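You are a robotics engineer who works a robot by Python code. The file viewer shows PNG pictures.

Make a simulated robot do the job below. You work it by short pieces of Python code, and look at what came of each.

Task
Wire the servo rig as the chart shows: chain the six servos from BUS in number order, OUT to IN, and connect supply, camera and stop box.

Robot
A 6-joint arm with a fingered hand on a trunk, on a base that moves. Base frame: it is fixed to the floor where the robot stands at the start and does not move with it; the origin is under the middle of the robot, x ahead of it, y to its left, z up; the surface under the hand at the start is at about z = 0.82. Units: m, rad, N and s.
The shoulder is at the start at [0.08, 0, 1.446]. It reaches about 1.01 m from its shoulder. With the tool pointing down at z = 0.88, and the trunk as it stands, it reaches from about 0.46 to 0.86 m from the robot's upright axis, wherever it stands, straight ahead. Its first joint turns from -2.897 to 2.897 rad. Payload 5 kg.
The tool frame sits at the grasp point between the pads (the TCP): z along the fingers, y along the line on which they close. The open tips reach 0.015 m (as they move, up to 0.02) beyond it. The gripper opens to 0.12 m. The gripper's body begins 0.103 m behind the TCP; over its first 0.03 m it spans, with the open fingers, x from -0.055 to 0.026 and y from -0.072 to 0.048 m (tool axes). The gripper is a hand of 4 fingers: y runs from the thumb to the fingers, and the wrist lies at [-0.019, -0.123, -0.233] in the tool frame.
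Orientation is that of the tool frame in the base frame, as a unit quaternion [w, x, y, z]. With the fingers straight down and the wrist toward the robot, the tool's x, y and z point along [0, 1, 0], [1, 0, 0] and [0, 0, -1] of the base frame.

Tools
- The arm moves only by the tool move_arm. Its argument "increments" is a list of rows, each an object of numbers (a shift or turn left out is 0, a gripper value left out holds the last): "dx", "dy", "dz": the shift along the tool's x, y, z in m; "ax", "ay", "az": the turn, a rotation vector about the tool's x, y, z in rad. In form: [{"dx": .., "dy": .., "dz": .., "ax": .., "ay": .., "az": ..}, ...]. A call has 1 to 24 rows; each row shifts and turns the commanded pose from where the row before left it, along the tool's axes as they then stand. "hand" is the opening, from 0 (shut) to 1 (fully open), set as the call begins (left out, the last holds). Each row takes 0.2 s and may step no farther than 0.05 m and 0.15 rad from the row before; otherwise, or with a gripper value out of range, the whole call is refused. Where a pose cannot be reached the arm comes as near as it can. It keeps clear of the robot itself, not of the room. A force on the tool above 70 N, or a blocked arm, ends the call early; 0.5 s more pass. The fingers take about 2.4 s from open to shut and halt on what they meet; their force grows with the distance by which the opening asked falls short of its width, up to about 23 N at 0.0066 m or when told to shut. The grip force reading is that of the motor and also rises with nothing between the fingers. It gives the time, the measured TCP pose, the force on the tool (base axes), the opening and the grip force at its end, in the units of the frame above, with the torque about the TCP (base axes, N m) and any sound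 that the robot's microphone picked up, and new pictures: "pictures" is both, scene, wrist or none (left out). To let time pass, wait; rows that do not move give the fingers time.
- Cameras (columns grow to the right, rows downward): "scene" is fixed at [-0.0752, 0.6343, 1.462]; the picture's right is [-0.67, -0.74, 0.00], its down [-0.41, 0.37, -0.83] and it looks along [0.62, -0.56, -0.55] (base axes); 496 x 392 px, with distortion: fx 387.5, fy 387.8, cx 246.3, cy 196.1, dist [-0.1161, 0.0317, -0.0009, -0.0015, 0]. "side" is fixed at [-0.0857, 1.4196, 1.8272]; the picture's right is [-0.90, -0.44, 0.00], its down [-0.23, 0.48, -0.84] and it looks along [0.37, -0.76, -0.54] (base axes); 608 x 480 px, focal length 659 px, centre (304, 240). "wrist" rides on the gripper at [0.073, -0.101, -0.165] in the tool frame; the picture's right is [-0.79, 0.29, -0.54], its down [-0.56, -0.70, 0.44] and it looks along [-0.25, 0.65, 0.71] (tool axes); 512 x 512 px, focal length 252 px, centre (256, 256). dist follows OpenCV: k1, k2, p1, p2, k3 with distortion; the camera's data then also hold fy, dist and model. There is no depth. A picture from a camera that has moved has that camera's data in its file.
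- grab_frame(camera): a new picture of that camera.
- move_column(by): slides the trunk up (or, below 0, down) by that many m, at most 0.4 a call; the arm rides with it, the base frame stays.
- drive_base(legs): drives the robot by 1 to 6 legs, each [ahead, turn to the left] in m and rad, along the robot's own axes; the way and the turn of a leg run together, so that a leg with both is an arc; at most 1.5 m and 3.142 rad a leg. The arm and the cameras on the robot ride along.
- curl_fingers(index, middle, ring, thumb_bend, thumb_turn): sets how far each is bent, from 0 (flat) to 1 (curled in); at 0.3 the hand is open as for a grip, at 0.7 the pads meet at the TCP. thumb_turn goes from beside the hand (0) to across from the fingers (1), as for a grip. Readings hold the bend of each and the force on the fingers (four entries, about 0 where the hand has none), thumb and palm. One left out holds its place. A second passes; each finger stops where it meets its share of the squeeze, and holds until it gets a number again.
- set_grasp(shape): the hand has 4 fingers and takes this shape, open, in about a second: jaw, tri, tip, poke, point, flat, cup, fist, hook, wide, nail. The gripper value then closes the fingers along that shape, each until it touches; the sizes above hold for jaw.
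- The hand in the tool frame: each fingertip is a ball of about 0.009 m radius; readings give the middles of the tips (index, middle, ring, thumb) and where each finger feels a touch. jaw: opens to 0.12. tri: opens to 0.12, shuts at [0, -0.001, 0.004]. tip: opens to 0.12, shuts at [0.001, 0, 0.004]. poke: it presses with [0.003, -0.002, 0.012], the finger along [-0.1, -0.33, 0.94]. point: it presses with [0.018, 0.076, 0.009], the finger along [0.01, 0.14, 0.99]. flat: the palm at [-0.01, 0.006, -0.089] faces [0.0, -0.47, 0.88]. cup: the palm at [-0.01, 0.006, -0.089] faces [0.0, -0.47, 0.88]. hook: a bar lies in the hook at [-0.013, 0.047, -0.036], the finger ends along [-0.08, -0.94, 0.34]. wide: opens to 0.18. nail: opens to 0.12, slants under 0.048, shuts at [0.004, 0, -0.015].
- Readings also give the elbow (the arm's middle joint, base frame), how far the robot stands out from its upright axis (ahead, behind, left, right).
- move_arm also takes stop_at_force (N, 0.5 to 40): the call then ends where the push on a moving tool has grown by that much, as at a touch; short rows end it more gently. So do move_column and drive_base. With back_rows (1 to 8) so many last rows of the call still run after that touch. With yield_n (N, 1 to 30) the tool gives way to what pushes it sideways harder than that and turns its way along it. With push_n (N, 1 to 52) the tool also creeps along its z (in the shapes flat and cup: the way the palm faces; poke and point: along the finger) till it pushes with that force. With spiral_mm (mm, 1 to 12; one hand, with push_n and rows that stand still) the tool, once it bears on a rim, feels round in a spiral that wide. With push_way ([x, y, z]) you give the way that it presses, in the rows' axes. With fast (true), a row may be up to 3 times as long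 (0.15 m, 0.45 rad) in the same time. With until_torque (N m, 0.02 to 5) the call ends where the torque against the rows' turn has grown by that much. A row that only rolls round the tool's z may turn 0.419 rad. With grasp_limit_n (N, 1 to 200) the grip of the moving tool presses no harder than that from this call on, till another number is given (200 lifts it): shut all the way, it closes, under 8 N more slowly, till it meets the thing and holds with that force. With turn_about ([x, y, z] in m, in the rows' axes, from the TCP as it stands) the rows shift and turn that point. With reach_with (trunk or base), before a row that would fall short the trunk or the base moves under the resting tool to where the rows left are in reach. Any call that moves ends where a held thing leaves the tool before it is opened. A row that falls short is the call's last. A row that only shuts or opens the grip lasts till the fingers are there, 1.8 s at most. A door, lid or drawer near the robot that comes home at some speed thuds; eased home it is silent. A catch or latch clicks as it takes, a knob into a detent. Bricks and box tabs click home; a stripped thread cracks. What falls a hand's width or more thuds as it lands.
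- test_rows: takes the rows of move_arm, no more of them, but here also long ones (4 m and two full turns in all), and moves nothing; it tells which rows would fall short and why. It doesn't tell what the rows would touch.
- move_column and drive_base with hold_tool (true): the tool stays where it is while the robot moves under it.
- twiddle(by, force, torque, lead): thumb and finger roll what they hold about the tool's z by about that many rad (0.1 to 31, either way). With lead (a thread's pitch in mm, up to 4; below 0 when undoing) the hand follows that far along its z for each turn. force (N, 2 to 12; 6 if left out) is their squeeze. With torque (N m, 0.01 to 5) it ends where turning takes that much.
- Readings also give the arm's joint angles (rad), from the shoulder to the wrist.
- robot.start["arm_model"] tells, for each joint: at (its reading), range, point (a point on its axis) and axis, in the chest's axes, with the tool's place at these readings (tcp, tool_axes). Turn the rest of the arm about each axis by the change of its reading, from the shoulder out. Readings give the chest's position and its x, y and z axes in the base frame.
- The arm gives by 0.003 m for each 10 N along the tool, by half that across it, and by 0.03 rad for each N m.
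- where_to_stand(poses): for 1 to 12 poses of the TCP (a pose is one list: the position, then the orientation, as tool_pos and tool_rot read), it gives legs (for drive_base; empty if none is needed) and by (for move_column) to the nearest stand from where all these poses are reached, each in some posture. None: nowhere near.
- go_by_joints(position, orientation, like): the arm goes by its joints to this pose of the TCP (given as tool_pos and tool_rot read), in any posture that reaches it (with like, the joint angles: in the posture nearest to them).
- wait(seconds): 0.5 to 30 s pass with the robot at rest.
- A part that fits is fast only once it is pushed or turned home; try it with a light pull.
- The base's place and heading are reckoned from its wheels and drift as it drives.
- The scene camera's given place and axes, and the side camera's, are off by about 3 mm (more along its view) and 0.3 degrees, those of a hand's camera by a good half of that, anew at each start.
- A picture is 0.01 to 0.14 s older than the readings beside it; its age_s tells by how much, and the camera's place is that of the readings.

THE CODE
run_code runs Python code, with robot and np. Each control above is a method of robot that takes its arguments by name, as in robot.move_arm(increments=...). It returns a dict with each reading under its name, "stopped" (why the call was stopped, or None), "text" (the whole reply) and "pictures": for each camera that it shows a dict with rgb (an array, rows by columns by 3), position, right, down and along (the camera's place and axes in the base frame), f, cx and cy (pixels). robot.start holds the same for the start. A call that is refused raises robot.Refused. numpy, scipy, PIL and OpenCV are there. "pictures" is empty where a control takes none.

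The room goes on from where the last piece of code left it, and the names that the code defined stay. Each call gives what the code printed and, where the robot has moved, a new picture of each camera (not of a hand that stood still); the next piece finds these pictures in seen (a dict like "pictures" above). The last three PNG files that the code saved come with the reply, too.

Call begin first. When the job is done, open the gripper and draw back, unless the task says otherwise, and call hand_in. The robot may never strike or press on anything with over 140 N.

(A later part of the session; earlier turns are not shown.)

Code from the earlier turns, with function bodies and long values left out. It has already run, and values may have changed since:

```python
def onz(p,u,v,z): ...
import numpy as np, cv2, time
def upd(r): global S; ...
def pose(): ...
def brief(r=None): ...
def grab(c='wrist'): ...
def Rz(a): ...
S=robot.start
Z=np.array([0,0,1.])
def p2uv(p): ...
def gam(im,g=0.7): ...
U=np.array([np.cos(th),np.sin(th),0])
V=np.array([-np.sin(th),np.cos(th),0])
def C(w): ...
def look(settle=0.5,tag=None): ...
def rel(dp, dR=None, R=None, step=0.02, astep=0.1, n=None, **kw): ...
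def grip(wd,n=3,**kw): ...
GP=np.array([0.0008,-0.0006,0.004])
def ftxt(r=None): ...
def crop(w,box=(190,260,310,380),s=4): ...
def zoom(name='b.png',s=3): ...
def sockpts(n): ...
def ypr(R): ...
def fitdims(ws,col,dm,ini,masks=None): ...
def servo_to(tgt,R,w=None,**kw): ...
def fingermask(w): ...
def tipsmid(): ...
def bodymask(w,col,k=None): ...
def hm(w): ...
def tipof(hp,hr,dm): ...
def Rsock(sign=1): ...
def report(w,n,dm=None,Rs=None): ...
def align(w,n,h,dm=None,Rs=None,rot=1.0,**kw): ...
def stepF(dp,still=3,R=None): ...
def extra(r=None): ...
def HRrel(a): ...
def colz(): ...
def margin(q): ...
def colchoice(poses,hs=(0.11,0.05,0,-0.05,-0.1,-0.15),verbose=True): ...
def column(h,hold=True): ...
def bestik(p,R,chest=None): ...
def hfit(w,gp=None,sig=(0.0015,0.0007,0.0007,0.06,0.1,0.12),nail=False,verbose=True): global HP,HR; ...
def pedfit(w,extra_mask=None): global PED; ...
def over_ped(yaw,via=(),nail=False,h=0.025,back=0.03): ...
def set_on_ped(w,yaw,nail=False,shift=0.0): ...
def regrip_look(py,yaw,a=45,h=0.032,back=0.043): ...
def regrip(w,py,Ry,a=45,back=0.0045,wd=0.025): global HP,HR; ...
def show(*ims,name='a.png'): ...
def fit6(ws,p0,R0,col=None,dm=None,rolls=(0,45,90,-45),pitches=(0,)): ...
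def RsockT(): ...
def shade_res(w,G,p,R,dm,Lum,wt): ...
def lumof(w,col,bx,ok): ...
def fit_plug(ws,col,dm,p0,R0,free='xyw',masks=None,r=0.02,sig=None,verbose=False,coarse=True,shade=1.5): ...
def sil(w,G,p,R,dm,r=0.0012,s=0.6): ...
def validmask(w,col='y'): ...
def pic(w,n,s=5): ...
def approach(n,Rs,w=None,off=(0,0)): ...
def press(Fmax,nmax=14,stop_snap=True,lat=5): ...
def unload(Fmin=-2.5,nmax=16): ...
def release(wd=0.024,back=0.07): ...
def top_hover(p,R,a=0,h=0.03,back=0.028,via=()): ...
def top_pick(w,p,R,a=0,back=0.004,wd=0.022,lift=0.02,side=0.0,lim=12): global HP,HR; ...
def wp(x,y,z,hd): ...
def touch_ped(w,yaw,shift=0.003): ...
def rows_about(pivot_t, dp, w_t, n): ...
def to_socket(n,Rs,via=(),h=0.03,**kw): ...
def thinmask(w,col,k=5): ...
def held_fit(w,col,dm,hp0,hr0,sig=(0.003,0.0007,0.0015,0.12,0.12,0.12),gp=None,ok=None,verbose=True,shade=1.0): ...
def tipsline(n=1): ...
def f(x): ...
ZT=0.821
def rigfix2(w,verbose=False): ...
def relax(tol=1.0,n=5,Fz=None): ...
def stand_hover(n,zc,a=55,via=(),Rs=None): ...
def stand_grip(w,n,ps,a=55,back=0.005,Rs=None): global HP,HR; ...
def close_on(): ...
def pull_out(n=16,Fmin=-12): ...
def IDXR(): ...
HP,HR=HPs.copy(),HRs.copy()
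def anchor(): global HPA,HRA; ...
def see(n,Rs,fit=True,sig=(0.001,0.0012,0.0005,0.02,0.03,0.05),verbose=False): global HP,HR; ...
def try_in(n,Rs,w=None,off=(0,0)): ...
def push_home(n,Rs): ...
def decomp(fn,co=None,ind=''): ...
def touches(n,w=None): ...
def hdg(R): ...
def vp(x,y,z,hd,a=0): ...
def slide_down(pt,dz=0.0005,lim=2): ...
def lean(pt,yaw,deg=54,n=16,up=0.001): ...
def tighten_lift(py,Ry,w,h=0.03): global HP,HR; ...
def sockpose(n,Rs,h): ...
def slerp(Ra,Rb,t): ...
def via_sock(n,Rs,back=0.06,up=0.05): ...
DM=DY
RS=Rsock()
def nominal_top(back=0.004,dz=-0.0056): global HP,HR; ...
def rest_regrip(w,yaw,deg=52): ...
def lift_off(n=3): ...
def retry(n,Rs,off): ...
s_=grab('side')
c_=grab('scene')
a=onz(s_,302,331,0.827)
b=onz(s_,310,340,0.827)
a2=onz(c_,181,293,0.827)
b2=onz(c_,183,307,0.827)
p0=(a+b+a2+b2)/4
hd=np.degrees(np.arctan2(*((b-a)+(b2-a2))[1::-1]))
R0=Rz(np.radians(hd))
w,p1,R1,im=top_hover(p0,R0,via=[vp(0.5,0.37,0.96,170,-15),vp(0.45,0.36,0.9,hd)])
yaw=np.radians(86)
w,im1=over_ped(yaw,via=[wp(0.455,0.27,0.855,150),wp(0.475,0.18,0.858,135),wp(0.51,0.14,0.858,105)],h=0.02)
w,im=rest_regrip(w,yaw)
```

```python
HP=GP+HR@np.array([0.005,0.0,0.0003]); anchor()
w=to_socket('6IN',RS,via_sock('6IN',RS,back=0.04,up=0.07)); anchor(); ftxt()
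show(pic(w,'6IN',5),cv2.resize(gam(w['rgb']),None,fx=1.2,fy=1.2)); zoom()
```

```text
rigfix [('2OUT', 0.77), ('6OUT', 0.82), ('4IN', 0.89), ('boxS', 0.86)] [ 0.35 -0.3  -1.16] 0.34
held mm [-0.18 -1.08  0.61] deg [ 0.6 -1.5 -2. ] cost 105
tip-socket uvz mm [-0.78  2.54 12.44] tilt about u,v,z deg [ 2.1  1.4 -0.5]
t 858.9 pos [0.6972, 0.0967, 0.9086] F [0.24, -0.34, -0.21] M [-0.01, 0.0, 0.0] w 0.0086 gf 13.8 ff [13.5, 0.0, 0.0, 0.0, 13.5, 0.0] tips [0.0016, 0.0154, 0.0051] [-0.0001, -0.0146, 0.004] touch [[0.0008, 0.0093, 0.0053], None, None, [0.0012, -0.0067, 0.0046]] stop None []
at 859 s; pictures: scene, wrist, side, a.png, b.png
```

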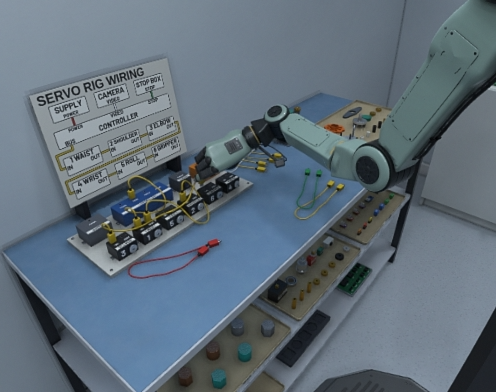

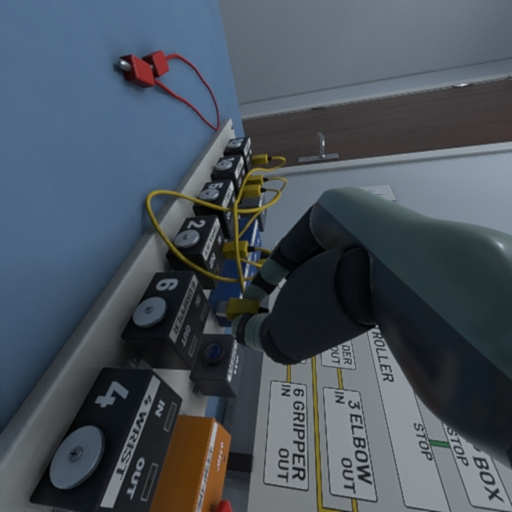

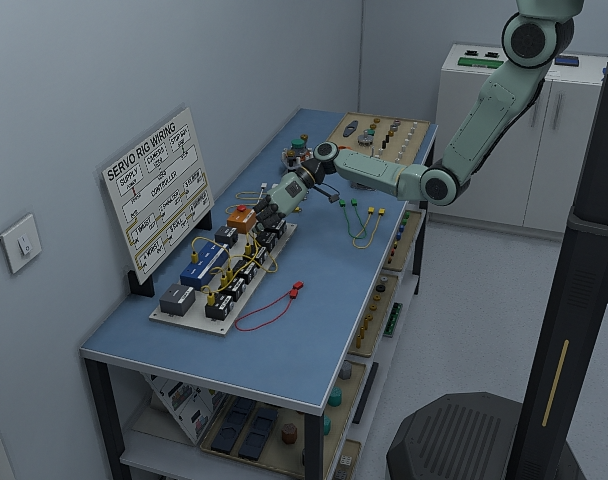

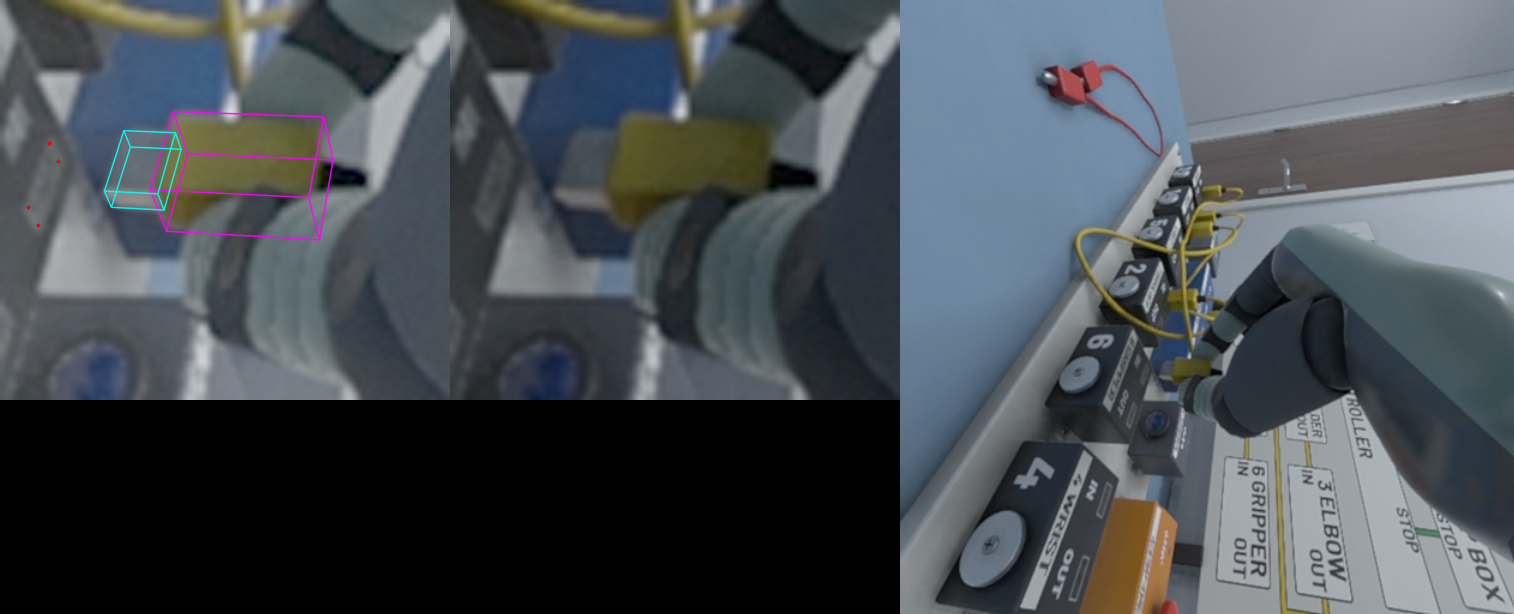

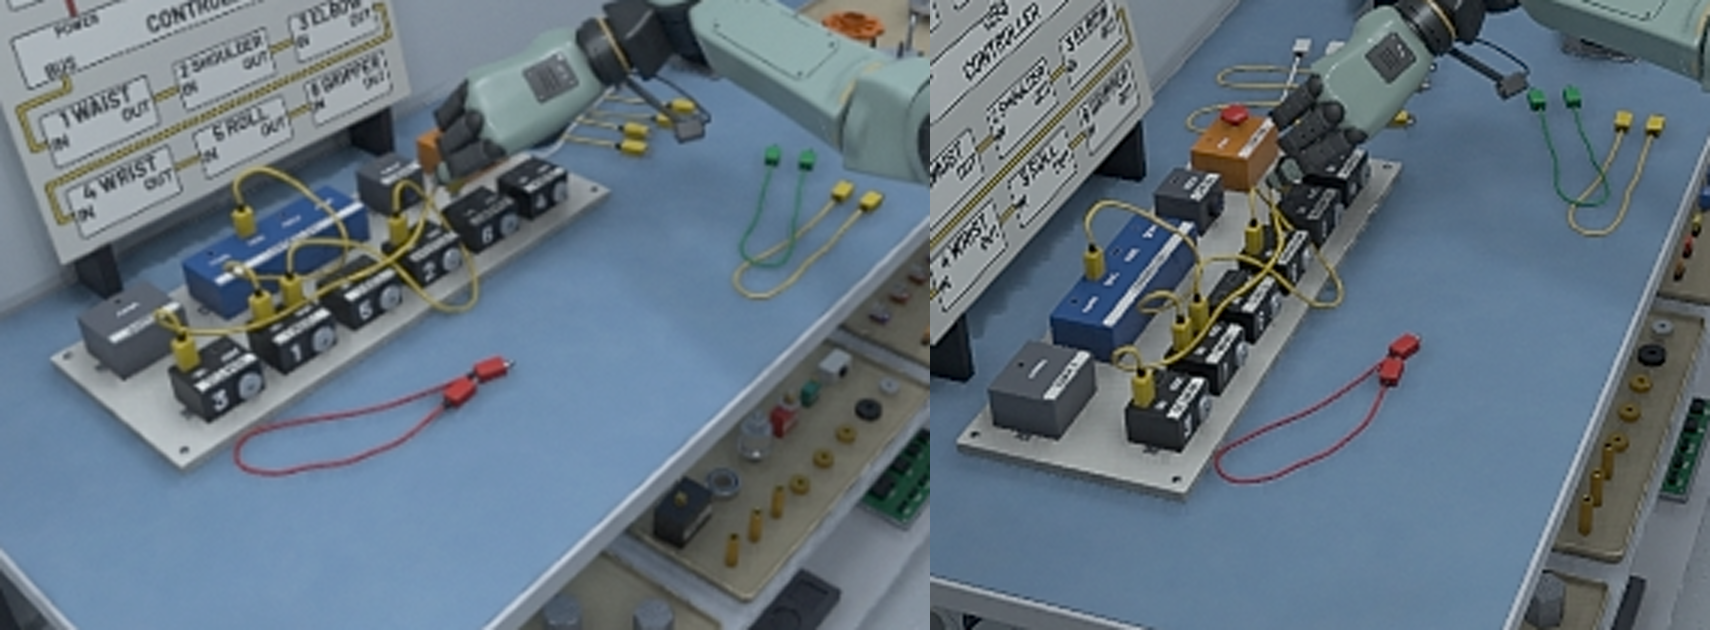

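```python
print(HP, tipsmid())
w,t,F,im=try_in('6IN',RS,w); ftxt(); show(im)
```

```text
[ 0.005  -0.0002  0.0068] [0.0008 0.0004 0.0046]
tip-socket uvz mm [-1.45 -0.11  3.99] tilt about u,v,z deg [-0.4  0.4 -0.1]
tip-socket uvz mm [-0.54  0.55  2.  ] tilt about u,v,z deg [-0.3  0.3 -0.1]
tip-socket uvz mm [ 0.1  -0.26  1.91] tilt about u,v,z deg [-0.4  0.3 -0.1]
press 0.0/96.3 1.1/96.0 1.8/94.7 2.1/94.4 3.2/93.9 3.9/93.4 5.9/92.5 F [-1.  -0.5  5.9]
tip-socket uvz mm [ 1.02  0.21 -1.58] tilt about u,v,z deg [-0.2  1.1  0.1]
t 869.2 pos [0.698, 0.0963, 0.8925] F [-0.31, -0.52, 6.02] M [-0.01, 0.0, 0.01] w 0.0085 gf 14.2 ff [14.0, 0.1, 0.0, 0.1, 14.3, 0.0] tips [0.0016, 0.0154, 0.0051] [-0.0012, -0.0145, 0.0028] touch [[0.0007, 0.0093, 0.005], None, None, [-0.0007, -0.007, 0.0044]] stop None []
at 869 s; pictures: scene, wrist, side, a.png
```

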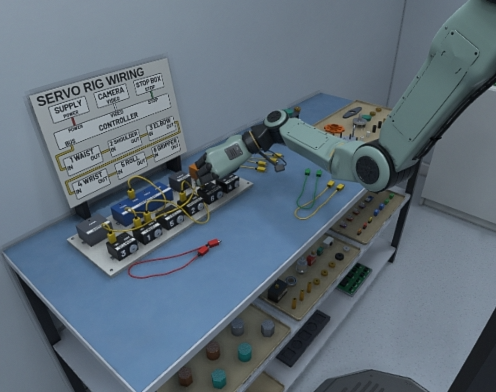

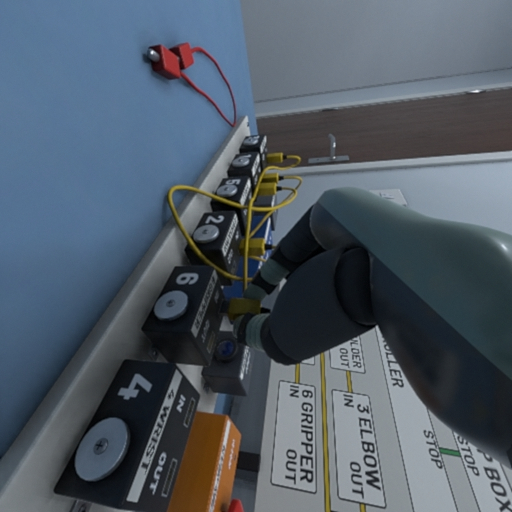

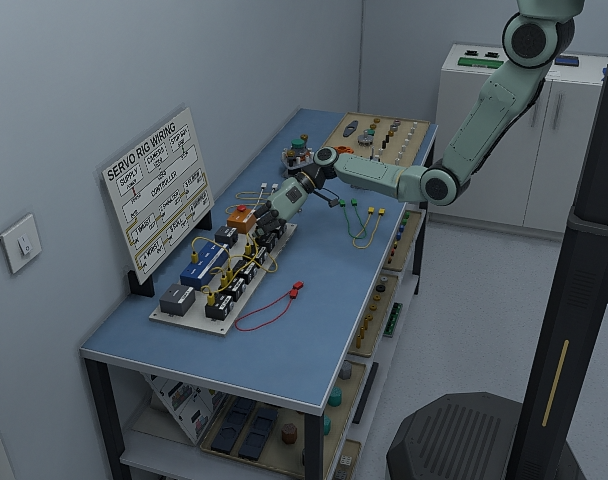

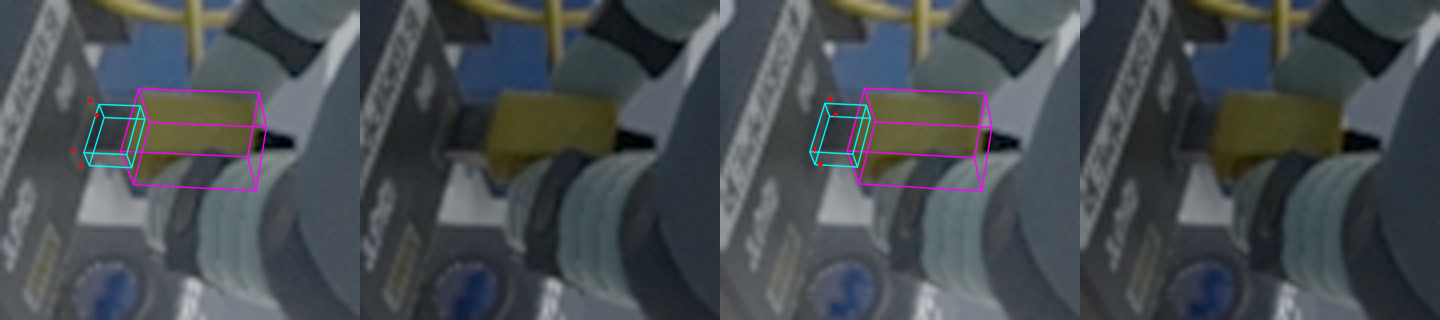

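```python
def stand_in(n,Rs,depth=0.0042):
    for i in range(4):
        w,t,e=see(n,Rs)
        if t[2]<-depth: break
        F,sn=press(9.3,nmax=int(np.clip(np.ceil((depth+t[2])/0.0009),1,2)))
        if sn: print('SNAPPED'); break
    w,t,e=see(n,Rs)
    return w,t
w,t=stand_in('6IN',RS); ftxt(); show(pic(w,'6IN',5))
```

```text
tip-socket uvz mm [ 1.02  0.29 -1.58] tilt about u,v,z deg [0.  1.1 0. ]
press 6.5/92.3 7.6/90.9 F [-0.7  0.   7.6]
tip-socket uvz mm [ 1.41  0.36 -1.83] tilt about u,v,z deg [-0.9  0.4  0.2]
press 7.8/90.8 9.1/90.4 F [-0.5  0.7  9.1]
tip-socket uvz mm [ 1.44  0.14 -2.02] tilt about u,v,z deg [-2.4 -0.5  0.4]
press 10.9/90.2 F [-0.6  0.9 10.9]
tip-socket uvz mm [ 1.88  0.3  -2.12] tilt about u,v,z deg [-2.3 -0.9  0.5]
press 11.5/89.7 F [-0.8  1.3 11.5]
tip-socket uvz mm [ 2.1   0.16 -2.29] tilt about u,v,z deg [-3.  -1.4  0.5]
t 877.1 pos [0.6981, 0.0947, 0.891] F [-0.77, 1.36, 11.51] M [0.03, -0.02, -0.03] w 0.0082 gf 14.2 ff [15.3, 0.0, 0.0, 0.1, 14.1, 0.0] tips [0.0017, 0.0159, 0.0055] [-0.0031, -0.0123, 0.0034] touch [[0.0005, 0.0108, 0.0044], None, None, [-0.0021, -0.0063, 0.0048]] stop None []
at 877 s; pictures: scene, wrist, side, a.png
```

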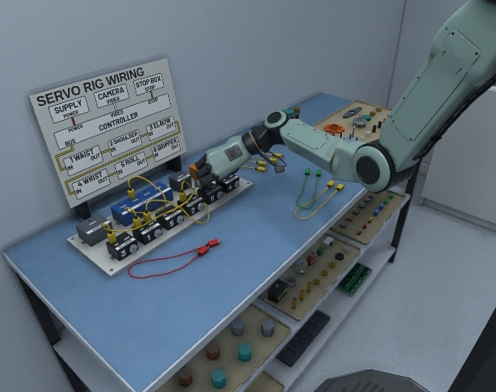

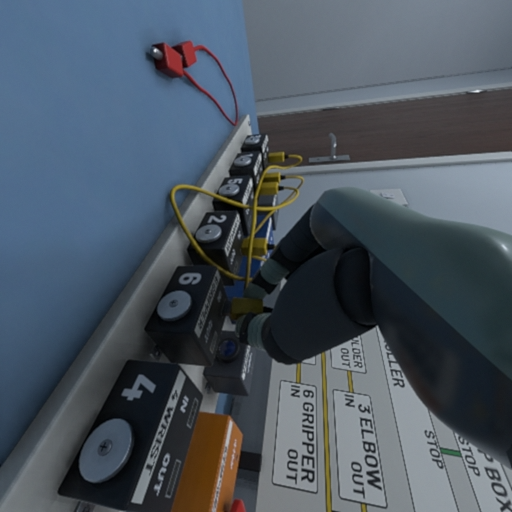

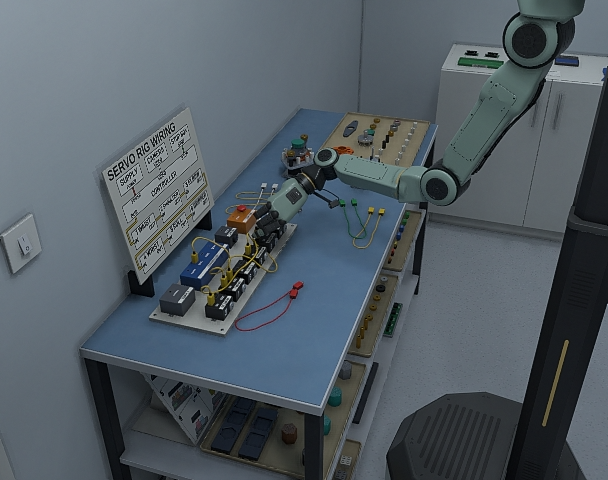

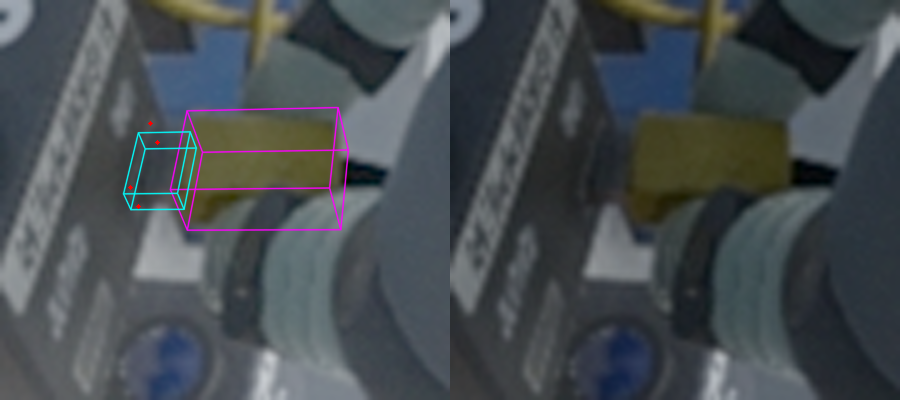

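```python
def lift_off(n=12):
    for i in range(n):
        F=stepF([0,0,0.0015])
        if F[2]<0.7: break
    stepF([0,0,0.002])
lift_off()
w,t,e=see('6IN',RS,verbose=True); ftxt(); im0=pic(w,'6IN',4)
def probe(n,Rs,off,Fmax=3.5):
    # go to 2 mm over the slot with this offset, then feel down; returns the model height at first contact
    w,t,e=see(n,Rs,fit=False); o=U*off[0]+V*off[1]
    rel(np.array([-t[0],-t[1],0.0025-t[2]])+o); w,t,e=see(n,Rs,fit=False)
    if np.linalg.norm((t-o)[:2])>0.0004:
        rel(np.array([-t[0],-t[1],0])+o); w,t,e=see(n,Rs,fit=False)
    im1=pic(w,n,4); z=t[2]*1000; log=[]
    for i in range(12):
        F=stepF([0,0,-0.001]); z-=1; log.append((z,F[2],F[0],F[1]))
        if F[2]>Fmax: break
    print(' '.join('%.1f:%.1f(%.1f,%.1f)'%l for l in log))
    w,t,e=see(n,Rs)
    return w,t,F,np.hstack([im1,pic(w,n,4)])
show(im0)
```

```text
rigfix [('2OUT', 0.77), ('6IN', 0.84), ('6OUT', 0.79), ('4IN', 0.92)] [-0.22 -0.76 -0.67] 0.12
held mm [-1.15 -1.26 -0.3 ] deg [-0.1 -0.3  1.8] cost 86
tip-socket uvz mm [2.08 0.03 1.65] tilt about u,v,z deg [-1.8  0.4  0.1]
t 884.2 pos [0.6998, 0.0954, 0.8952] F [-0.5, -0.18, 0.13] M [-0.01, 0.01, 0.0] w 0.0081 gf 14.1 ff [14.6, 0.0, 0.0, 0.1, 14.4, 0.1] tips [0.0021, 0.0149, 0.0055] [-0.0008, -0.0127, 0.0025] touch [[0.0005, 0.0098, 0.0048], None, None, [0.0003, -0.006, 0.0035]] stop None []
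at 884 s; pictures: scene, wrist, side, a.png
```

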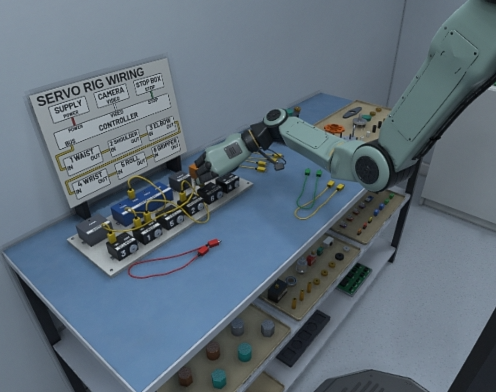

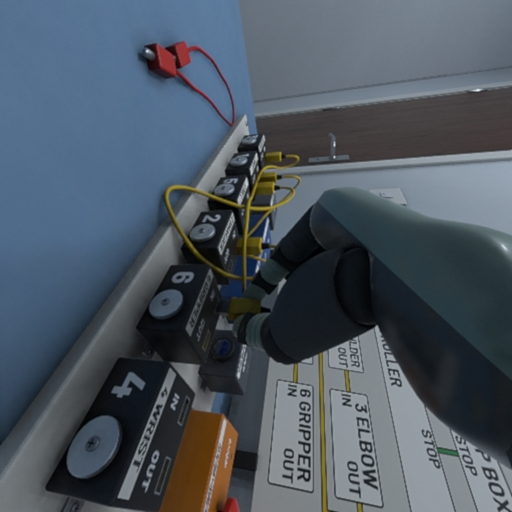

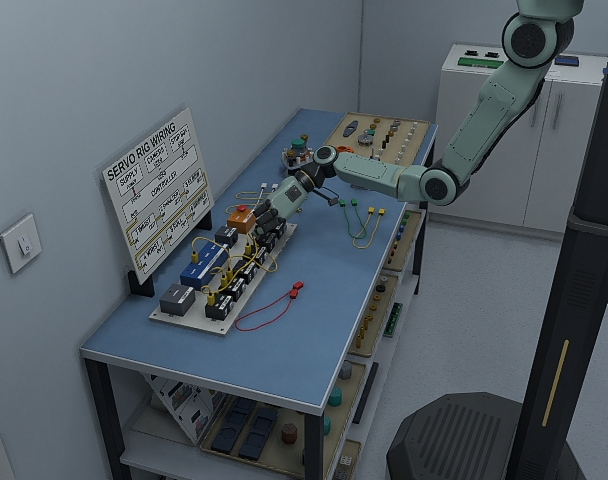

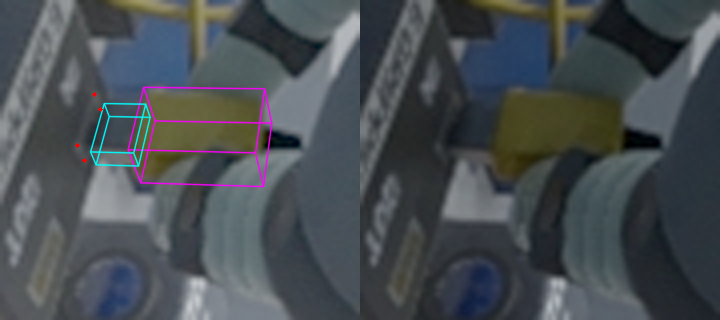

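```python
anchor()
w,t,F,im=probe('6IN',RS,(-0.0003,-0.0001),Fmax=4.5); ftxt(); show(im)
```

```text
tip-socket uvz mm [2.06 0.03 1.65] tilt about u,v,z deg [-1.8  0.4  0.1]
tip-socket uvz mm [-0.84  0.26  2.48] tilt about u,v,z deg [-1.9  0.5  0.1]
tip-socket uvz mm [-0.31 -0.57  2.53] tilt about u,v,z deg [-1.8  0.4  0.1]
1.5:-0.4(-0.0,-0.2) 0.5:0.7(-0.0,-0.1) -0.5:0.8(0.2,-0.2) -1.5:1.5(-0.0,-0.1) -2.5:3.2(0.4,0.5) -3.5:4.1(0.1,0.3) -4.5:5.1(0.5,0.4)
tip-socket uvz mm [ 0.6  -0.16 -1.97] tilt about u,v,z deg [-1.7  0.7  0.2]
t 893.5 pos [0.6966, 0.0941, 0.8917] F [0.35, 0.6, 5.05] M [0.02, -0.01, -0.02] w 0.0081 gf 14.1 ff [14.9, 0.0, 0.1, 0.0, 14.4, 0.1] tips [0.0029, 0.0162, 0.0046] [-0.003, -0.0134, 0.0029] touch [[0.0008, 0.0091, 0.0058], None, None, [-0.001, -0.0056, 0.0033]] stop None []
at 894 s; pictures: scene, wrist, side, a.png
```

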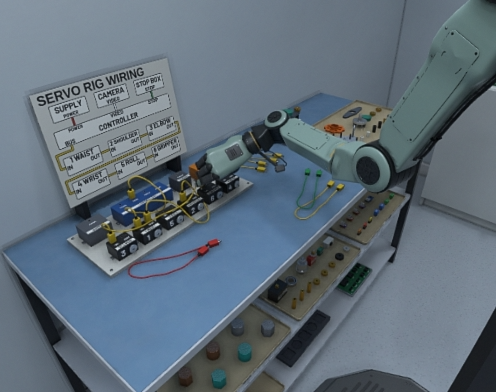

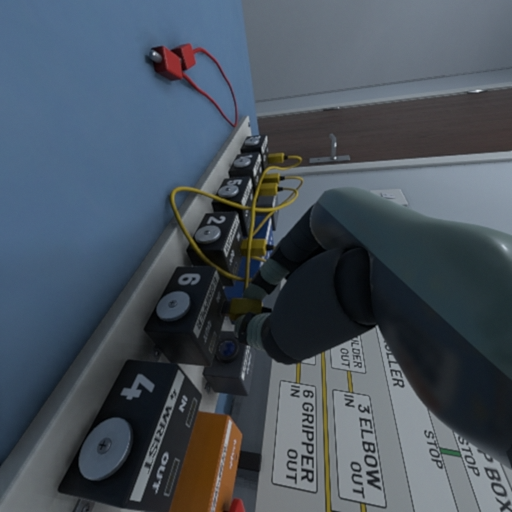

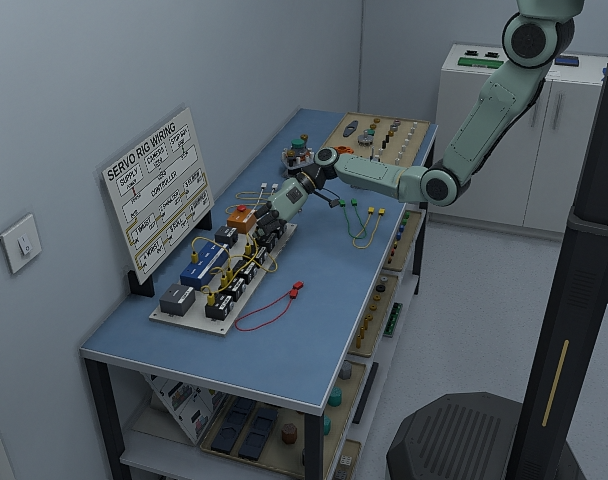

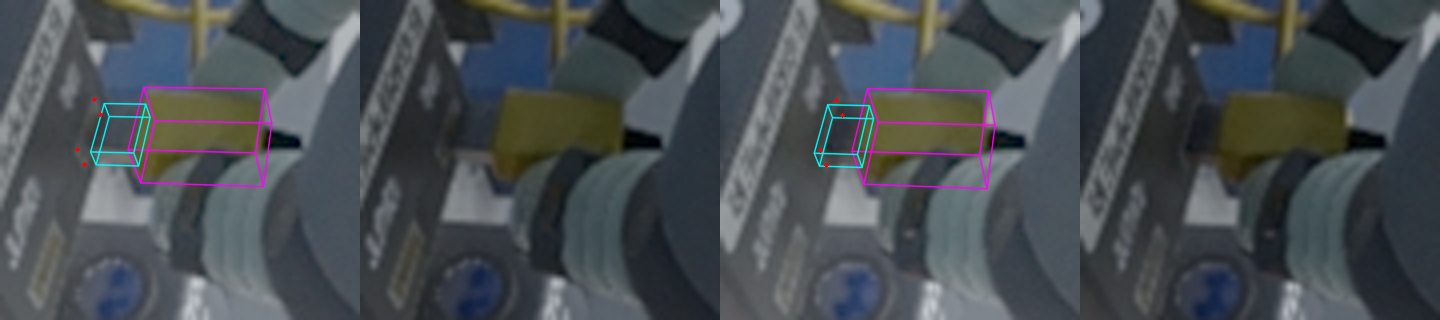

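```python
ims=[]
for i in range(3):
    F=stepF([0,0,-0.001]); w,t,e=see('6IN',RS); print(F.round(1),S['moment'],extra()); ims.append(crop(w,(205,285,275,340),6))
show(*ims)
```

```text
tip-socket uvz mm [ 0.6  -0.55 -1.87] tilt about u,v,z deg [-3.2 -0.   0.3]
[0.4 0.9 6.6] [0.0, -0.03, 0.03] []
tip-socket uvz mm [ 0.61 -0.53 -2.27] tilt about u,v,z deg [-3.7 -0.4  0. ]
[0.2 1.2 8.3] [0.03, -0.02, -0.05] []
tip-socket uvz mm [ 0.89 -0.37 -2.4 ] tilt about u,v,z deg [-3.4 -0.3  0.3]
[0.  2.1 9.1] [0.05, -0.01, -0.03] []
at 898 s; pictures: scene, wrist, side, a.png
```

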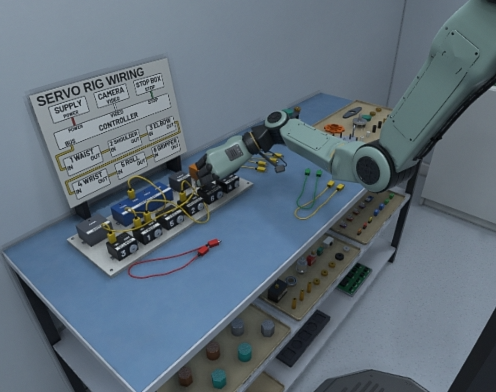

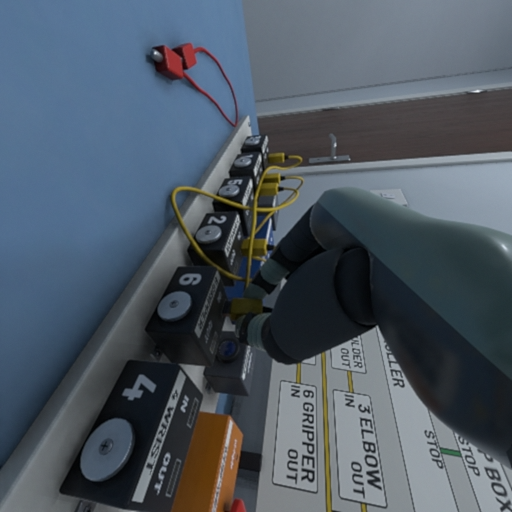

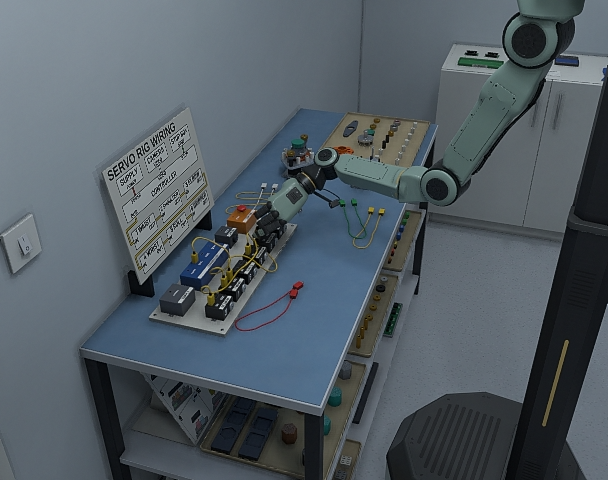

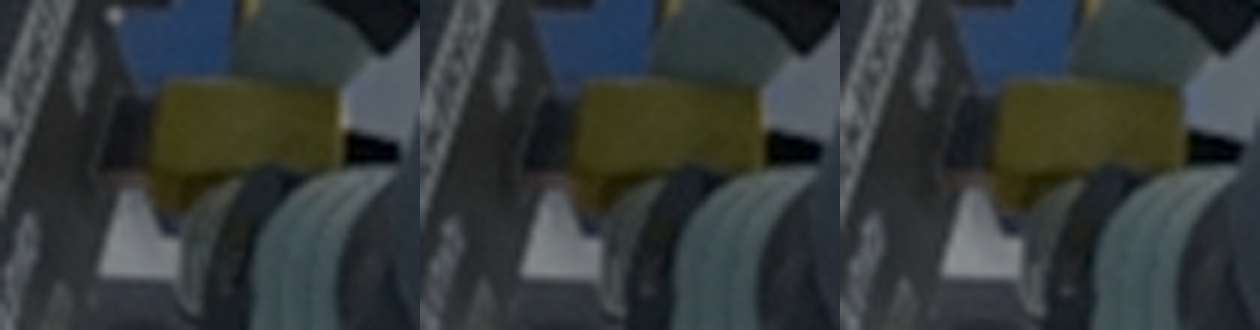

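```python
def turnF(w_uvz_deg,dp=(0,0,0),pivot=None,still=3):
    p,R=pose(); wv=np.radians(w_uvz_deg[0])*U+np.radians(w_uvz_deg[1])*V+np.radians(w_uvz_deg[2])*Z
    piv=tipof(HP,HR,DM) if pivot is None else pivot
    r=upd(robot.move_arm(increments=rows_about(piv,dp,R.T@wv,2)+[{}]*still))
    return p2uv(np.array(r['mean force']))
for i in range(3):
    F=turnF((2,0,0)); ex=extra(); w,t,e=see('6IN',RS); print(F.round(1),S['moment'],ex)
    if t[2]<-0.0038: break
show(pic(w,'6IN',5))
```

```text
tip-socket uvz mm [ 0.86 -0.53 -2.6 ] tilt about u,v,z deg [-2.4 -1.2  0.1]
[-0.2  2.5 10.1] [0.06, -0.02, -0.02] []
tip-socket uvz mm [ 1.32 -0.37 -2.66] tilt about u,v,z deg [ 0.2 -0.7  0. ]
[-0.7  1.   8.4] [0.02, 0.02, -0.05] []
tip-socket uvz mm [ 0.84 -0.51 -2.73] tilt about u,v,z deg [ 3.2 -0.2  0.1]
[-0.5  2.   8.1] [0.08, 0.0, -0.04] []
at 903 s; pictures: scene, wrist, side, a.png
```

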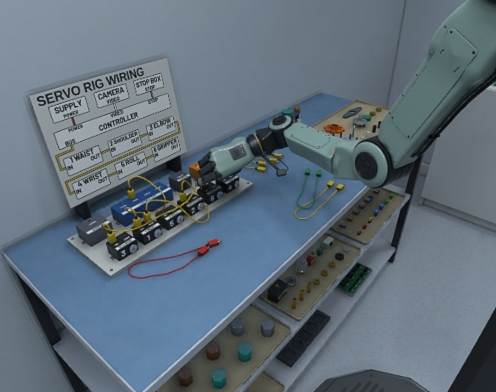

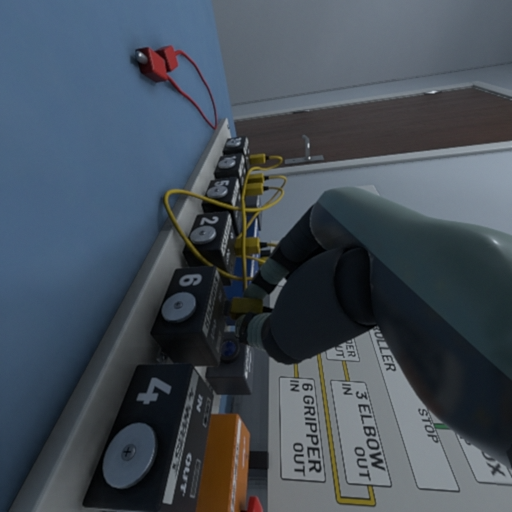

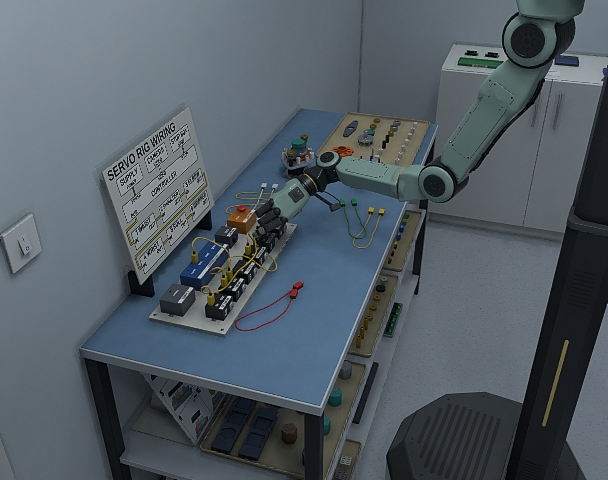

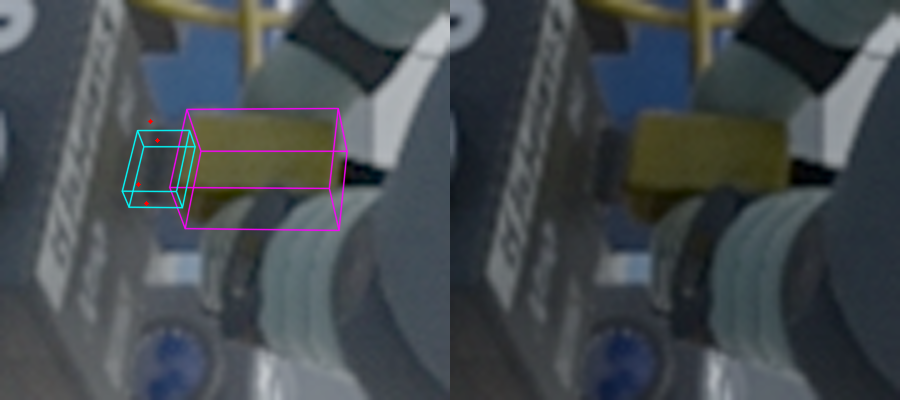

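```python
def meanM(n=3):
    Ms=[];Fs=[]
    for i in range(n):
        r=upd(robot.wait(seconds=0.5)); Ms.append(r['moment']); Fs.append(r['mean force'] if 'mean force' in r else r['contact_force'])
    p,R=pose(); F=np.mean(Fs,0); M=np.mean(Ms,0)-np.cross(R@tipof(HP,HR,DM),F)
    return p2uv(F),p2uv(M)
F=turnF((-2.5,0,0)); print(*[x_.round(3) for x_ in meanM()])
for i in range(3):
    F=turnF((0,0,-2.5)); ex=extra(); w,t,e=see('6IN',RS); print(*[x_.round(3) for x_ in meanM()],ex)
    if t[2]<-0.0038: break
show(pic(w,'6IN',5))
```

```text
[-0.145  0.1    7.64 ] [ 0.001  0.013 -0.047]
tip-socket uvz mm [ 1.16 -0.27 -3.54] tilt about u,v,z deg [ 1.3 -0.4 -2.3]
[-0.034  0.939  7.183] [-0.001 -0.003 -0.019] []
tip-socket uvz mm [ 1.08 -0.53 -3.72] tilt about u,v,z deg [ 0.4 -0.8 -4.5]
[0.222 0.815 6.163] [0.019 0.006 0.012] []
tip-socket uvz mm [ 0.49 -0.55 -3.68] tilt about u,v,z deg [ 0.7 -1.2 -7.1]
[-0.152  0.504  6.26 ] [ 0.012 -0.013  0.038] []
at 919 s; pictures: scene, wrist, side, a.png
```

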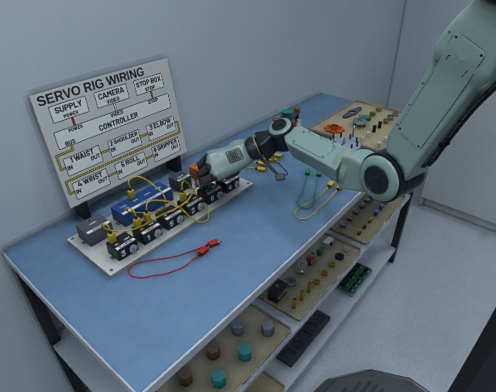

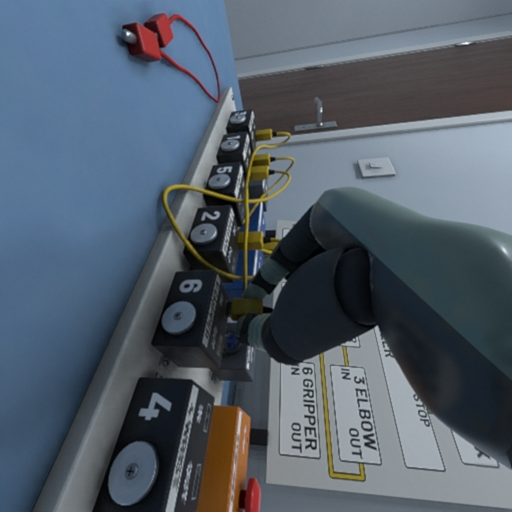

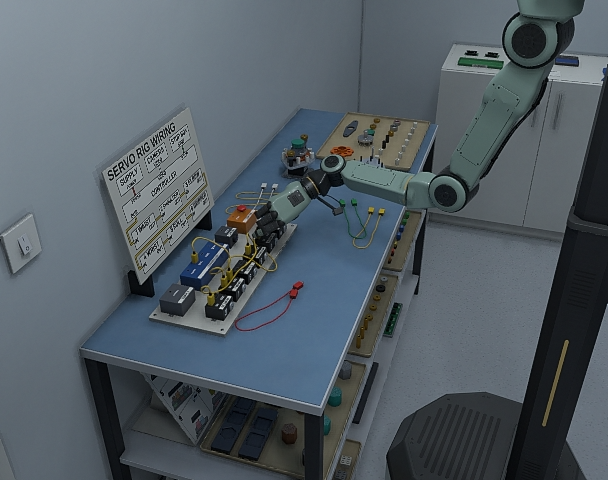

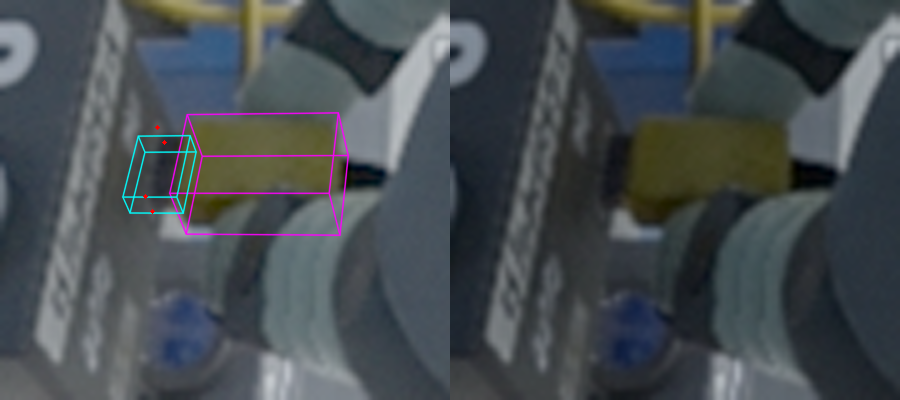

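```python
def comply(n=1,dz=0.0,verbose=True,nw=2):
    for i in range(n):
        F,M=meanM(nw)
        db=lambda x_,d: np.sign(x_)*max(0,abs(x_)-d)
        a=[np.clip(db(M[0],0.012)*50,-2,2),np.clip(db(M[1],0.012)*50,-2,2),np.clip(db(M[2],0.006)*75,-3,3)]
        dp=U*np.clip(db(F[0],0.4)*0.0003,-0.0007,0.0007)+V*np.clip(db(F[1],0.4)*0.0003,-0.0007,0.0007)+Z*dz
        F2=turnF(a,dp); ex=extra()
        if verbose: print('F',F.round(1),'M',M.round(3),'turn',np.round(a,1),'->',F2.round(1),ex)
    return F2,any('snap' in l for l in ex)
F=turnF((0,0,3.2))
F,sn=comply(1,-0.001); w,t,e=see('6IN',RS)
if t[2]>-0.0044 and F[2]<8: F,sn=comply(1,-0.001); w,t,e=see('6IN',RS)
show(pic(w,'6IN',5))
```

```text
F [0.1 0.5 4.9] M [-0.004  0.025  0.004] turn [-0.   0.7  0. ] -> [ 0.  -0.1  6.7] []
tip-socket uvz mm [ 1.33 -0.48 -3.92] tilt about u,v,z deg [ 0.2 -0.6 -4.1]
F [-0.4 -0.1  6.9] M [ 0.012 -0.022 -0.001] turn [ 0.  -0.5 -0. ] -> [-0.2  1.   8.3] []
tip-socket uvz mm [ 1.3  -0.47 -3.93] tilt about u,v,z deg [-0.1 -1.2 -3.7]
at 929 s; pictures: scene, wrist, side, a.png
```

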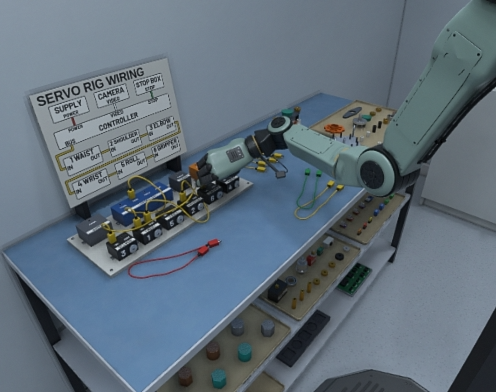

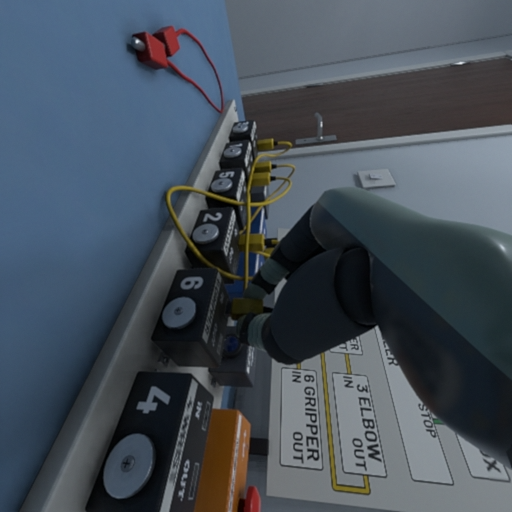

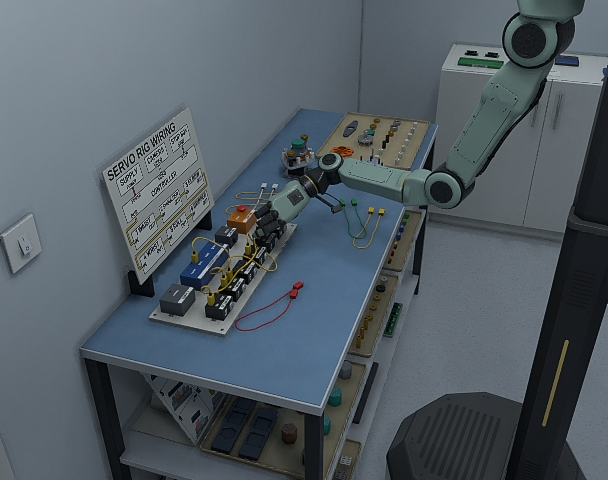

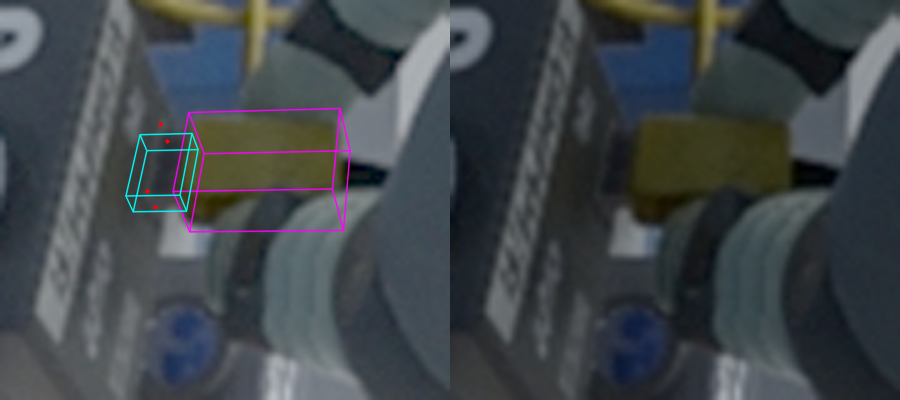

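```python
F,sn=comply(1,-0.001); w,t,e=see('6IN',RS)
if t[2]>-0.0044 and F[2]<9: F,sn=comply(1,-0.001); w,t,e=see('6IN',RS)
F=unload(Fmin=-0.8); w,t,e=see('6IN',RS)
F=relax(tol=0.7,n=4,Fz=2)
show(pic(w,'6IN',5))
```

```text
F [-0.2  0.6  8.4] M [ 0.022 -0.02   0.003] turn [ 0.5 -0.4  0. ] -> [-1.   2.2 10.2] []
tip-socket uvz mm [ 2.33 -0.45 -4.51] tilt about u,v,z deg [ 0.5 -1.6 -4. ]
pull 9.2/86.5 7.3/86.6 5.8/86.9 3.7/87.1 1.8/88.8 1.0/89.0 -1.5/89.4 F [-0.6  0.1 -1.5]
tip-socket uvz mm [ 0.53 -0.81 -3.92] tilt about u,v,z deg [ 0.8 -0.3 -3.7]
relaxed [-0.1  0.5  1.6]
at 944 s; pictures: scene, wrist, side, a.png
```

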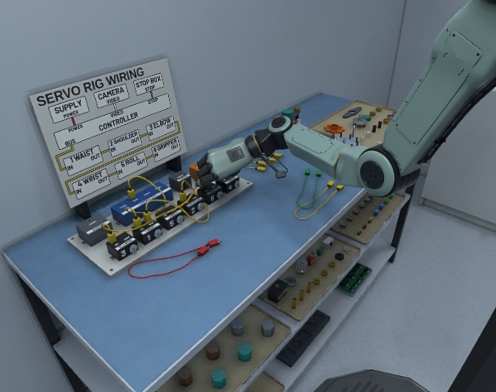

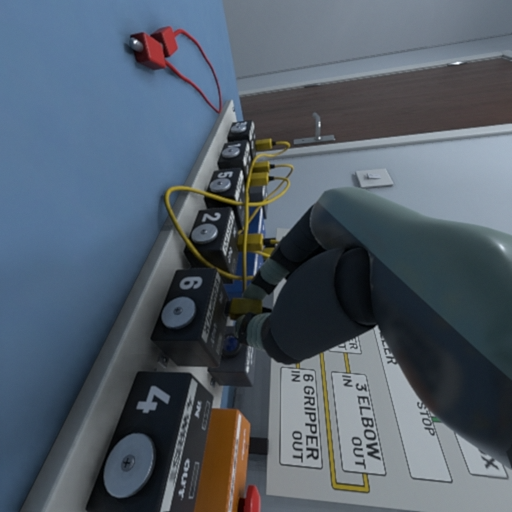

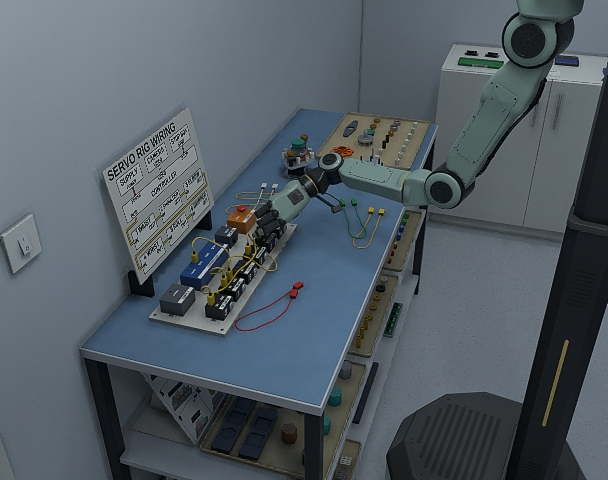

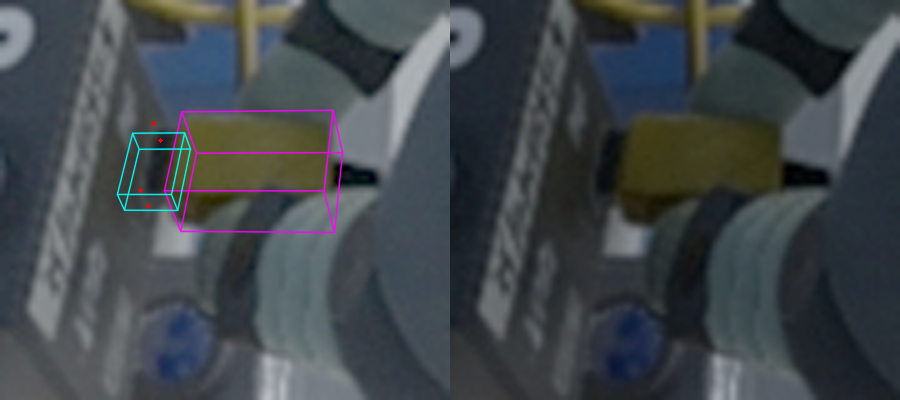

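```python
def let_stand(wd=0.024,back=0.07):
    grip(wd,4); p,R=pose()
    r=rel(-R[:,2]*back+Z*0.008,step=0.006,stop_at_force=2)
    if r['stopped']: print('RETREAT STOPPED'); ftxt()
let_stand()
w=look(); show(cv2.resize(gam(w['rgb']),None,fx=1.6,fy=1.6)); zoom()
```

```text
at 949 s; pictures: scene, wrist, side, a.png, b.png
```

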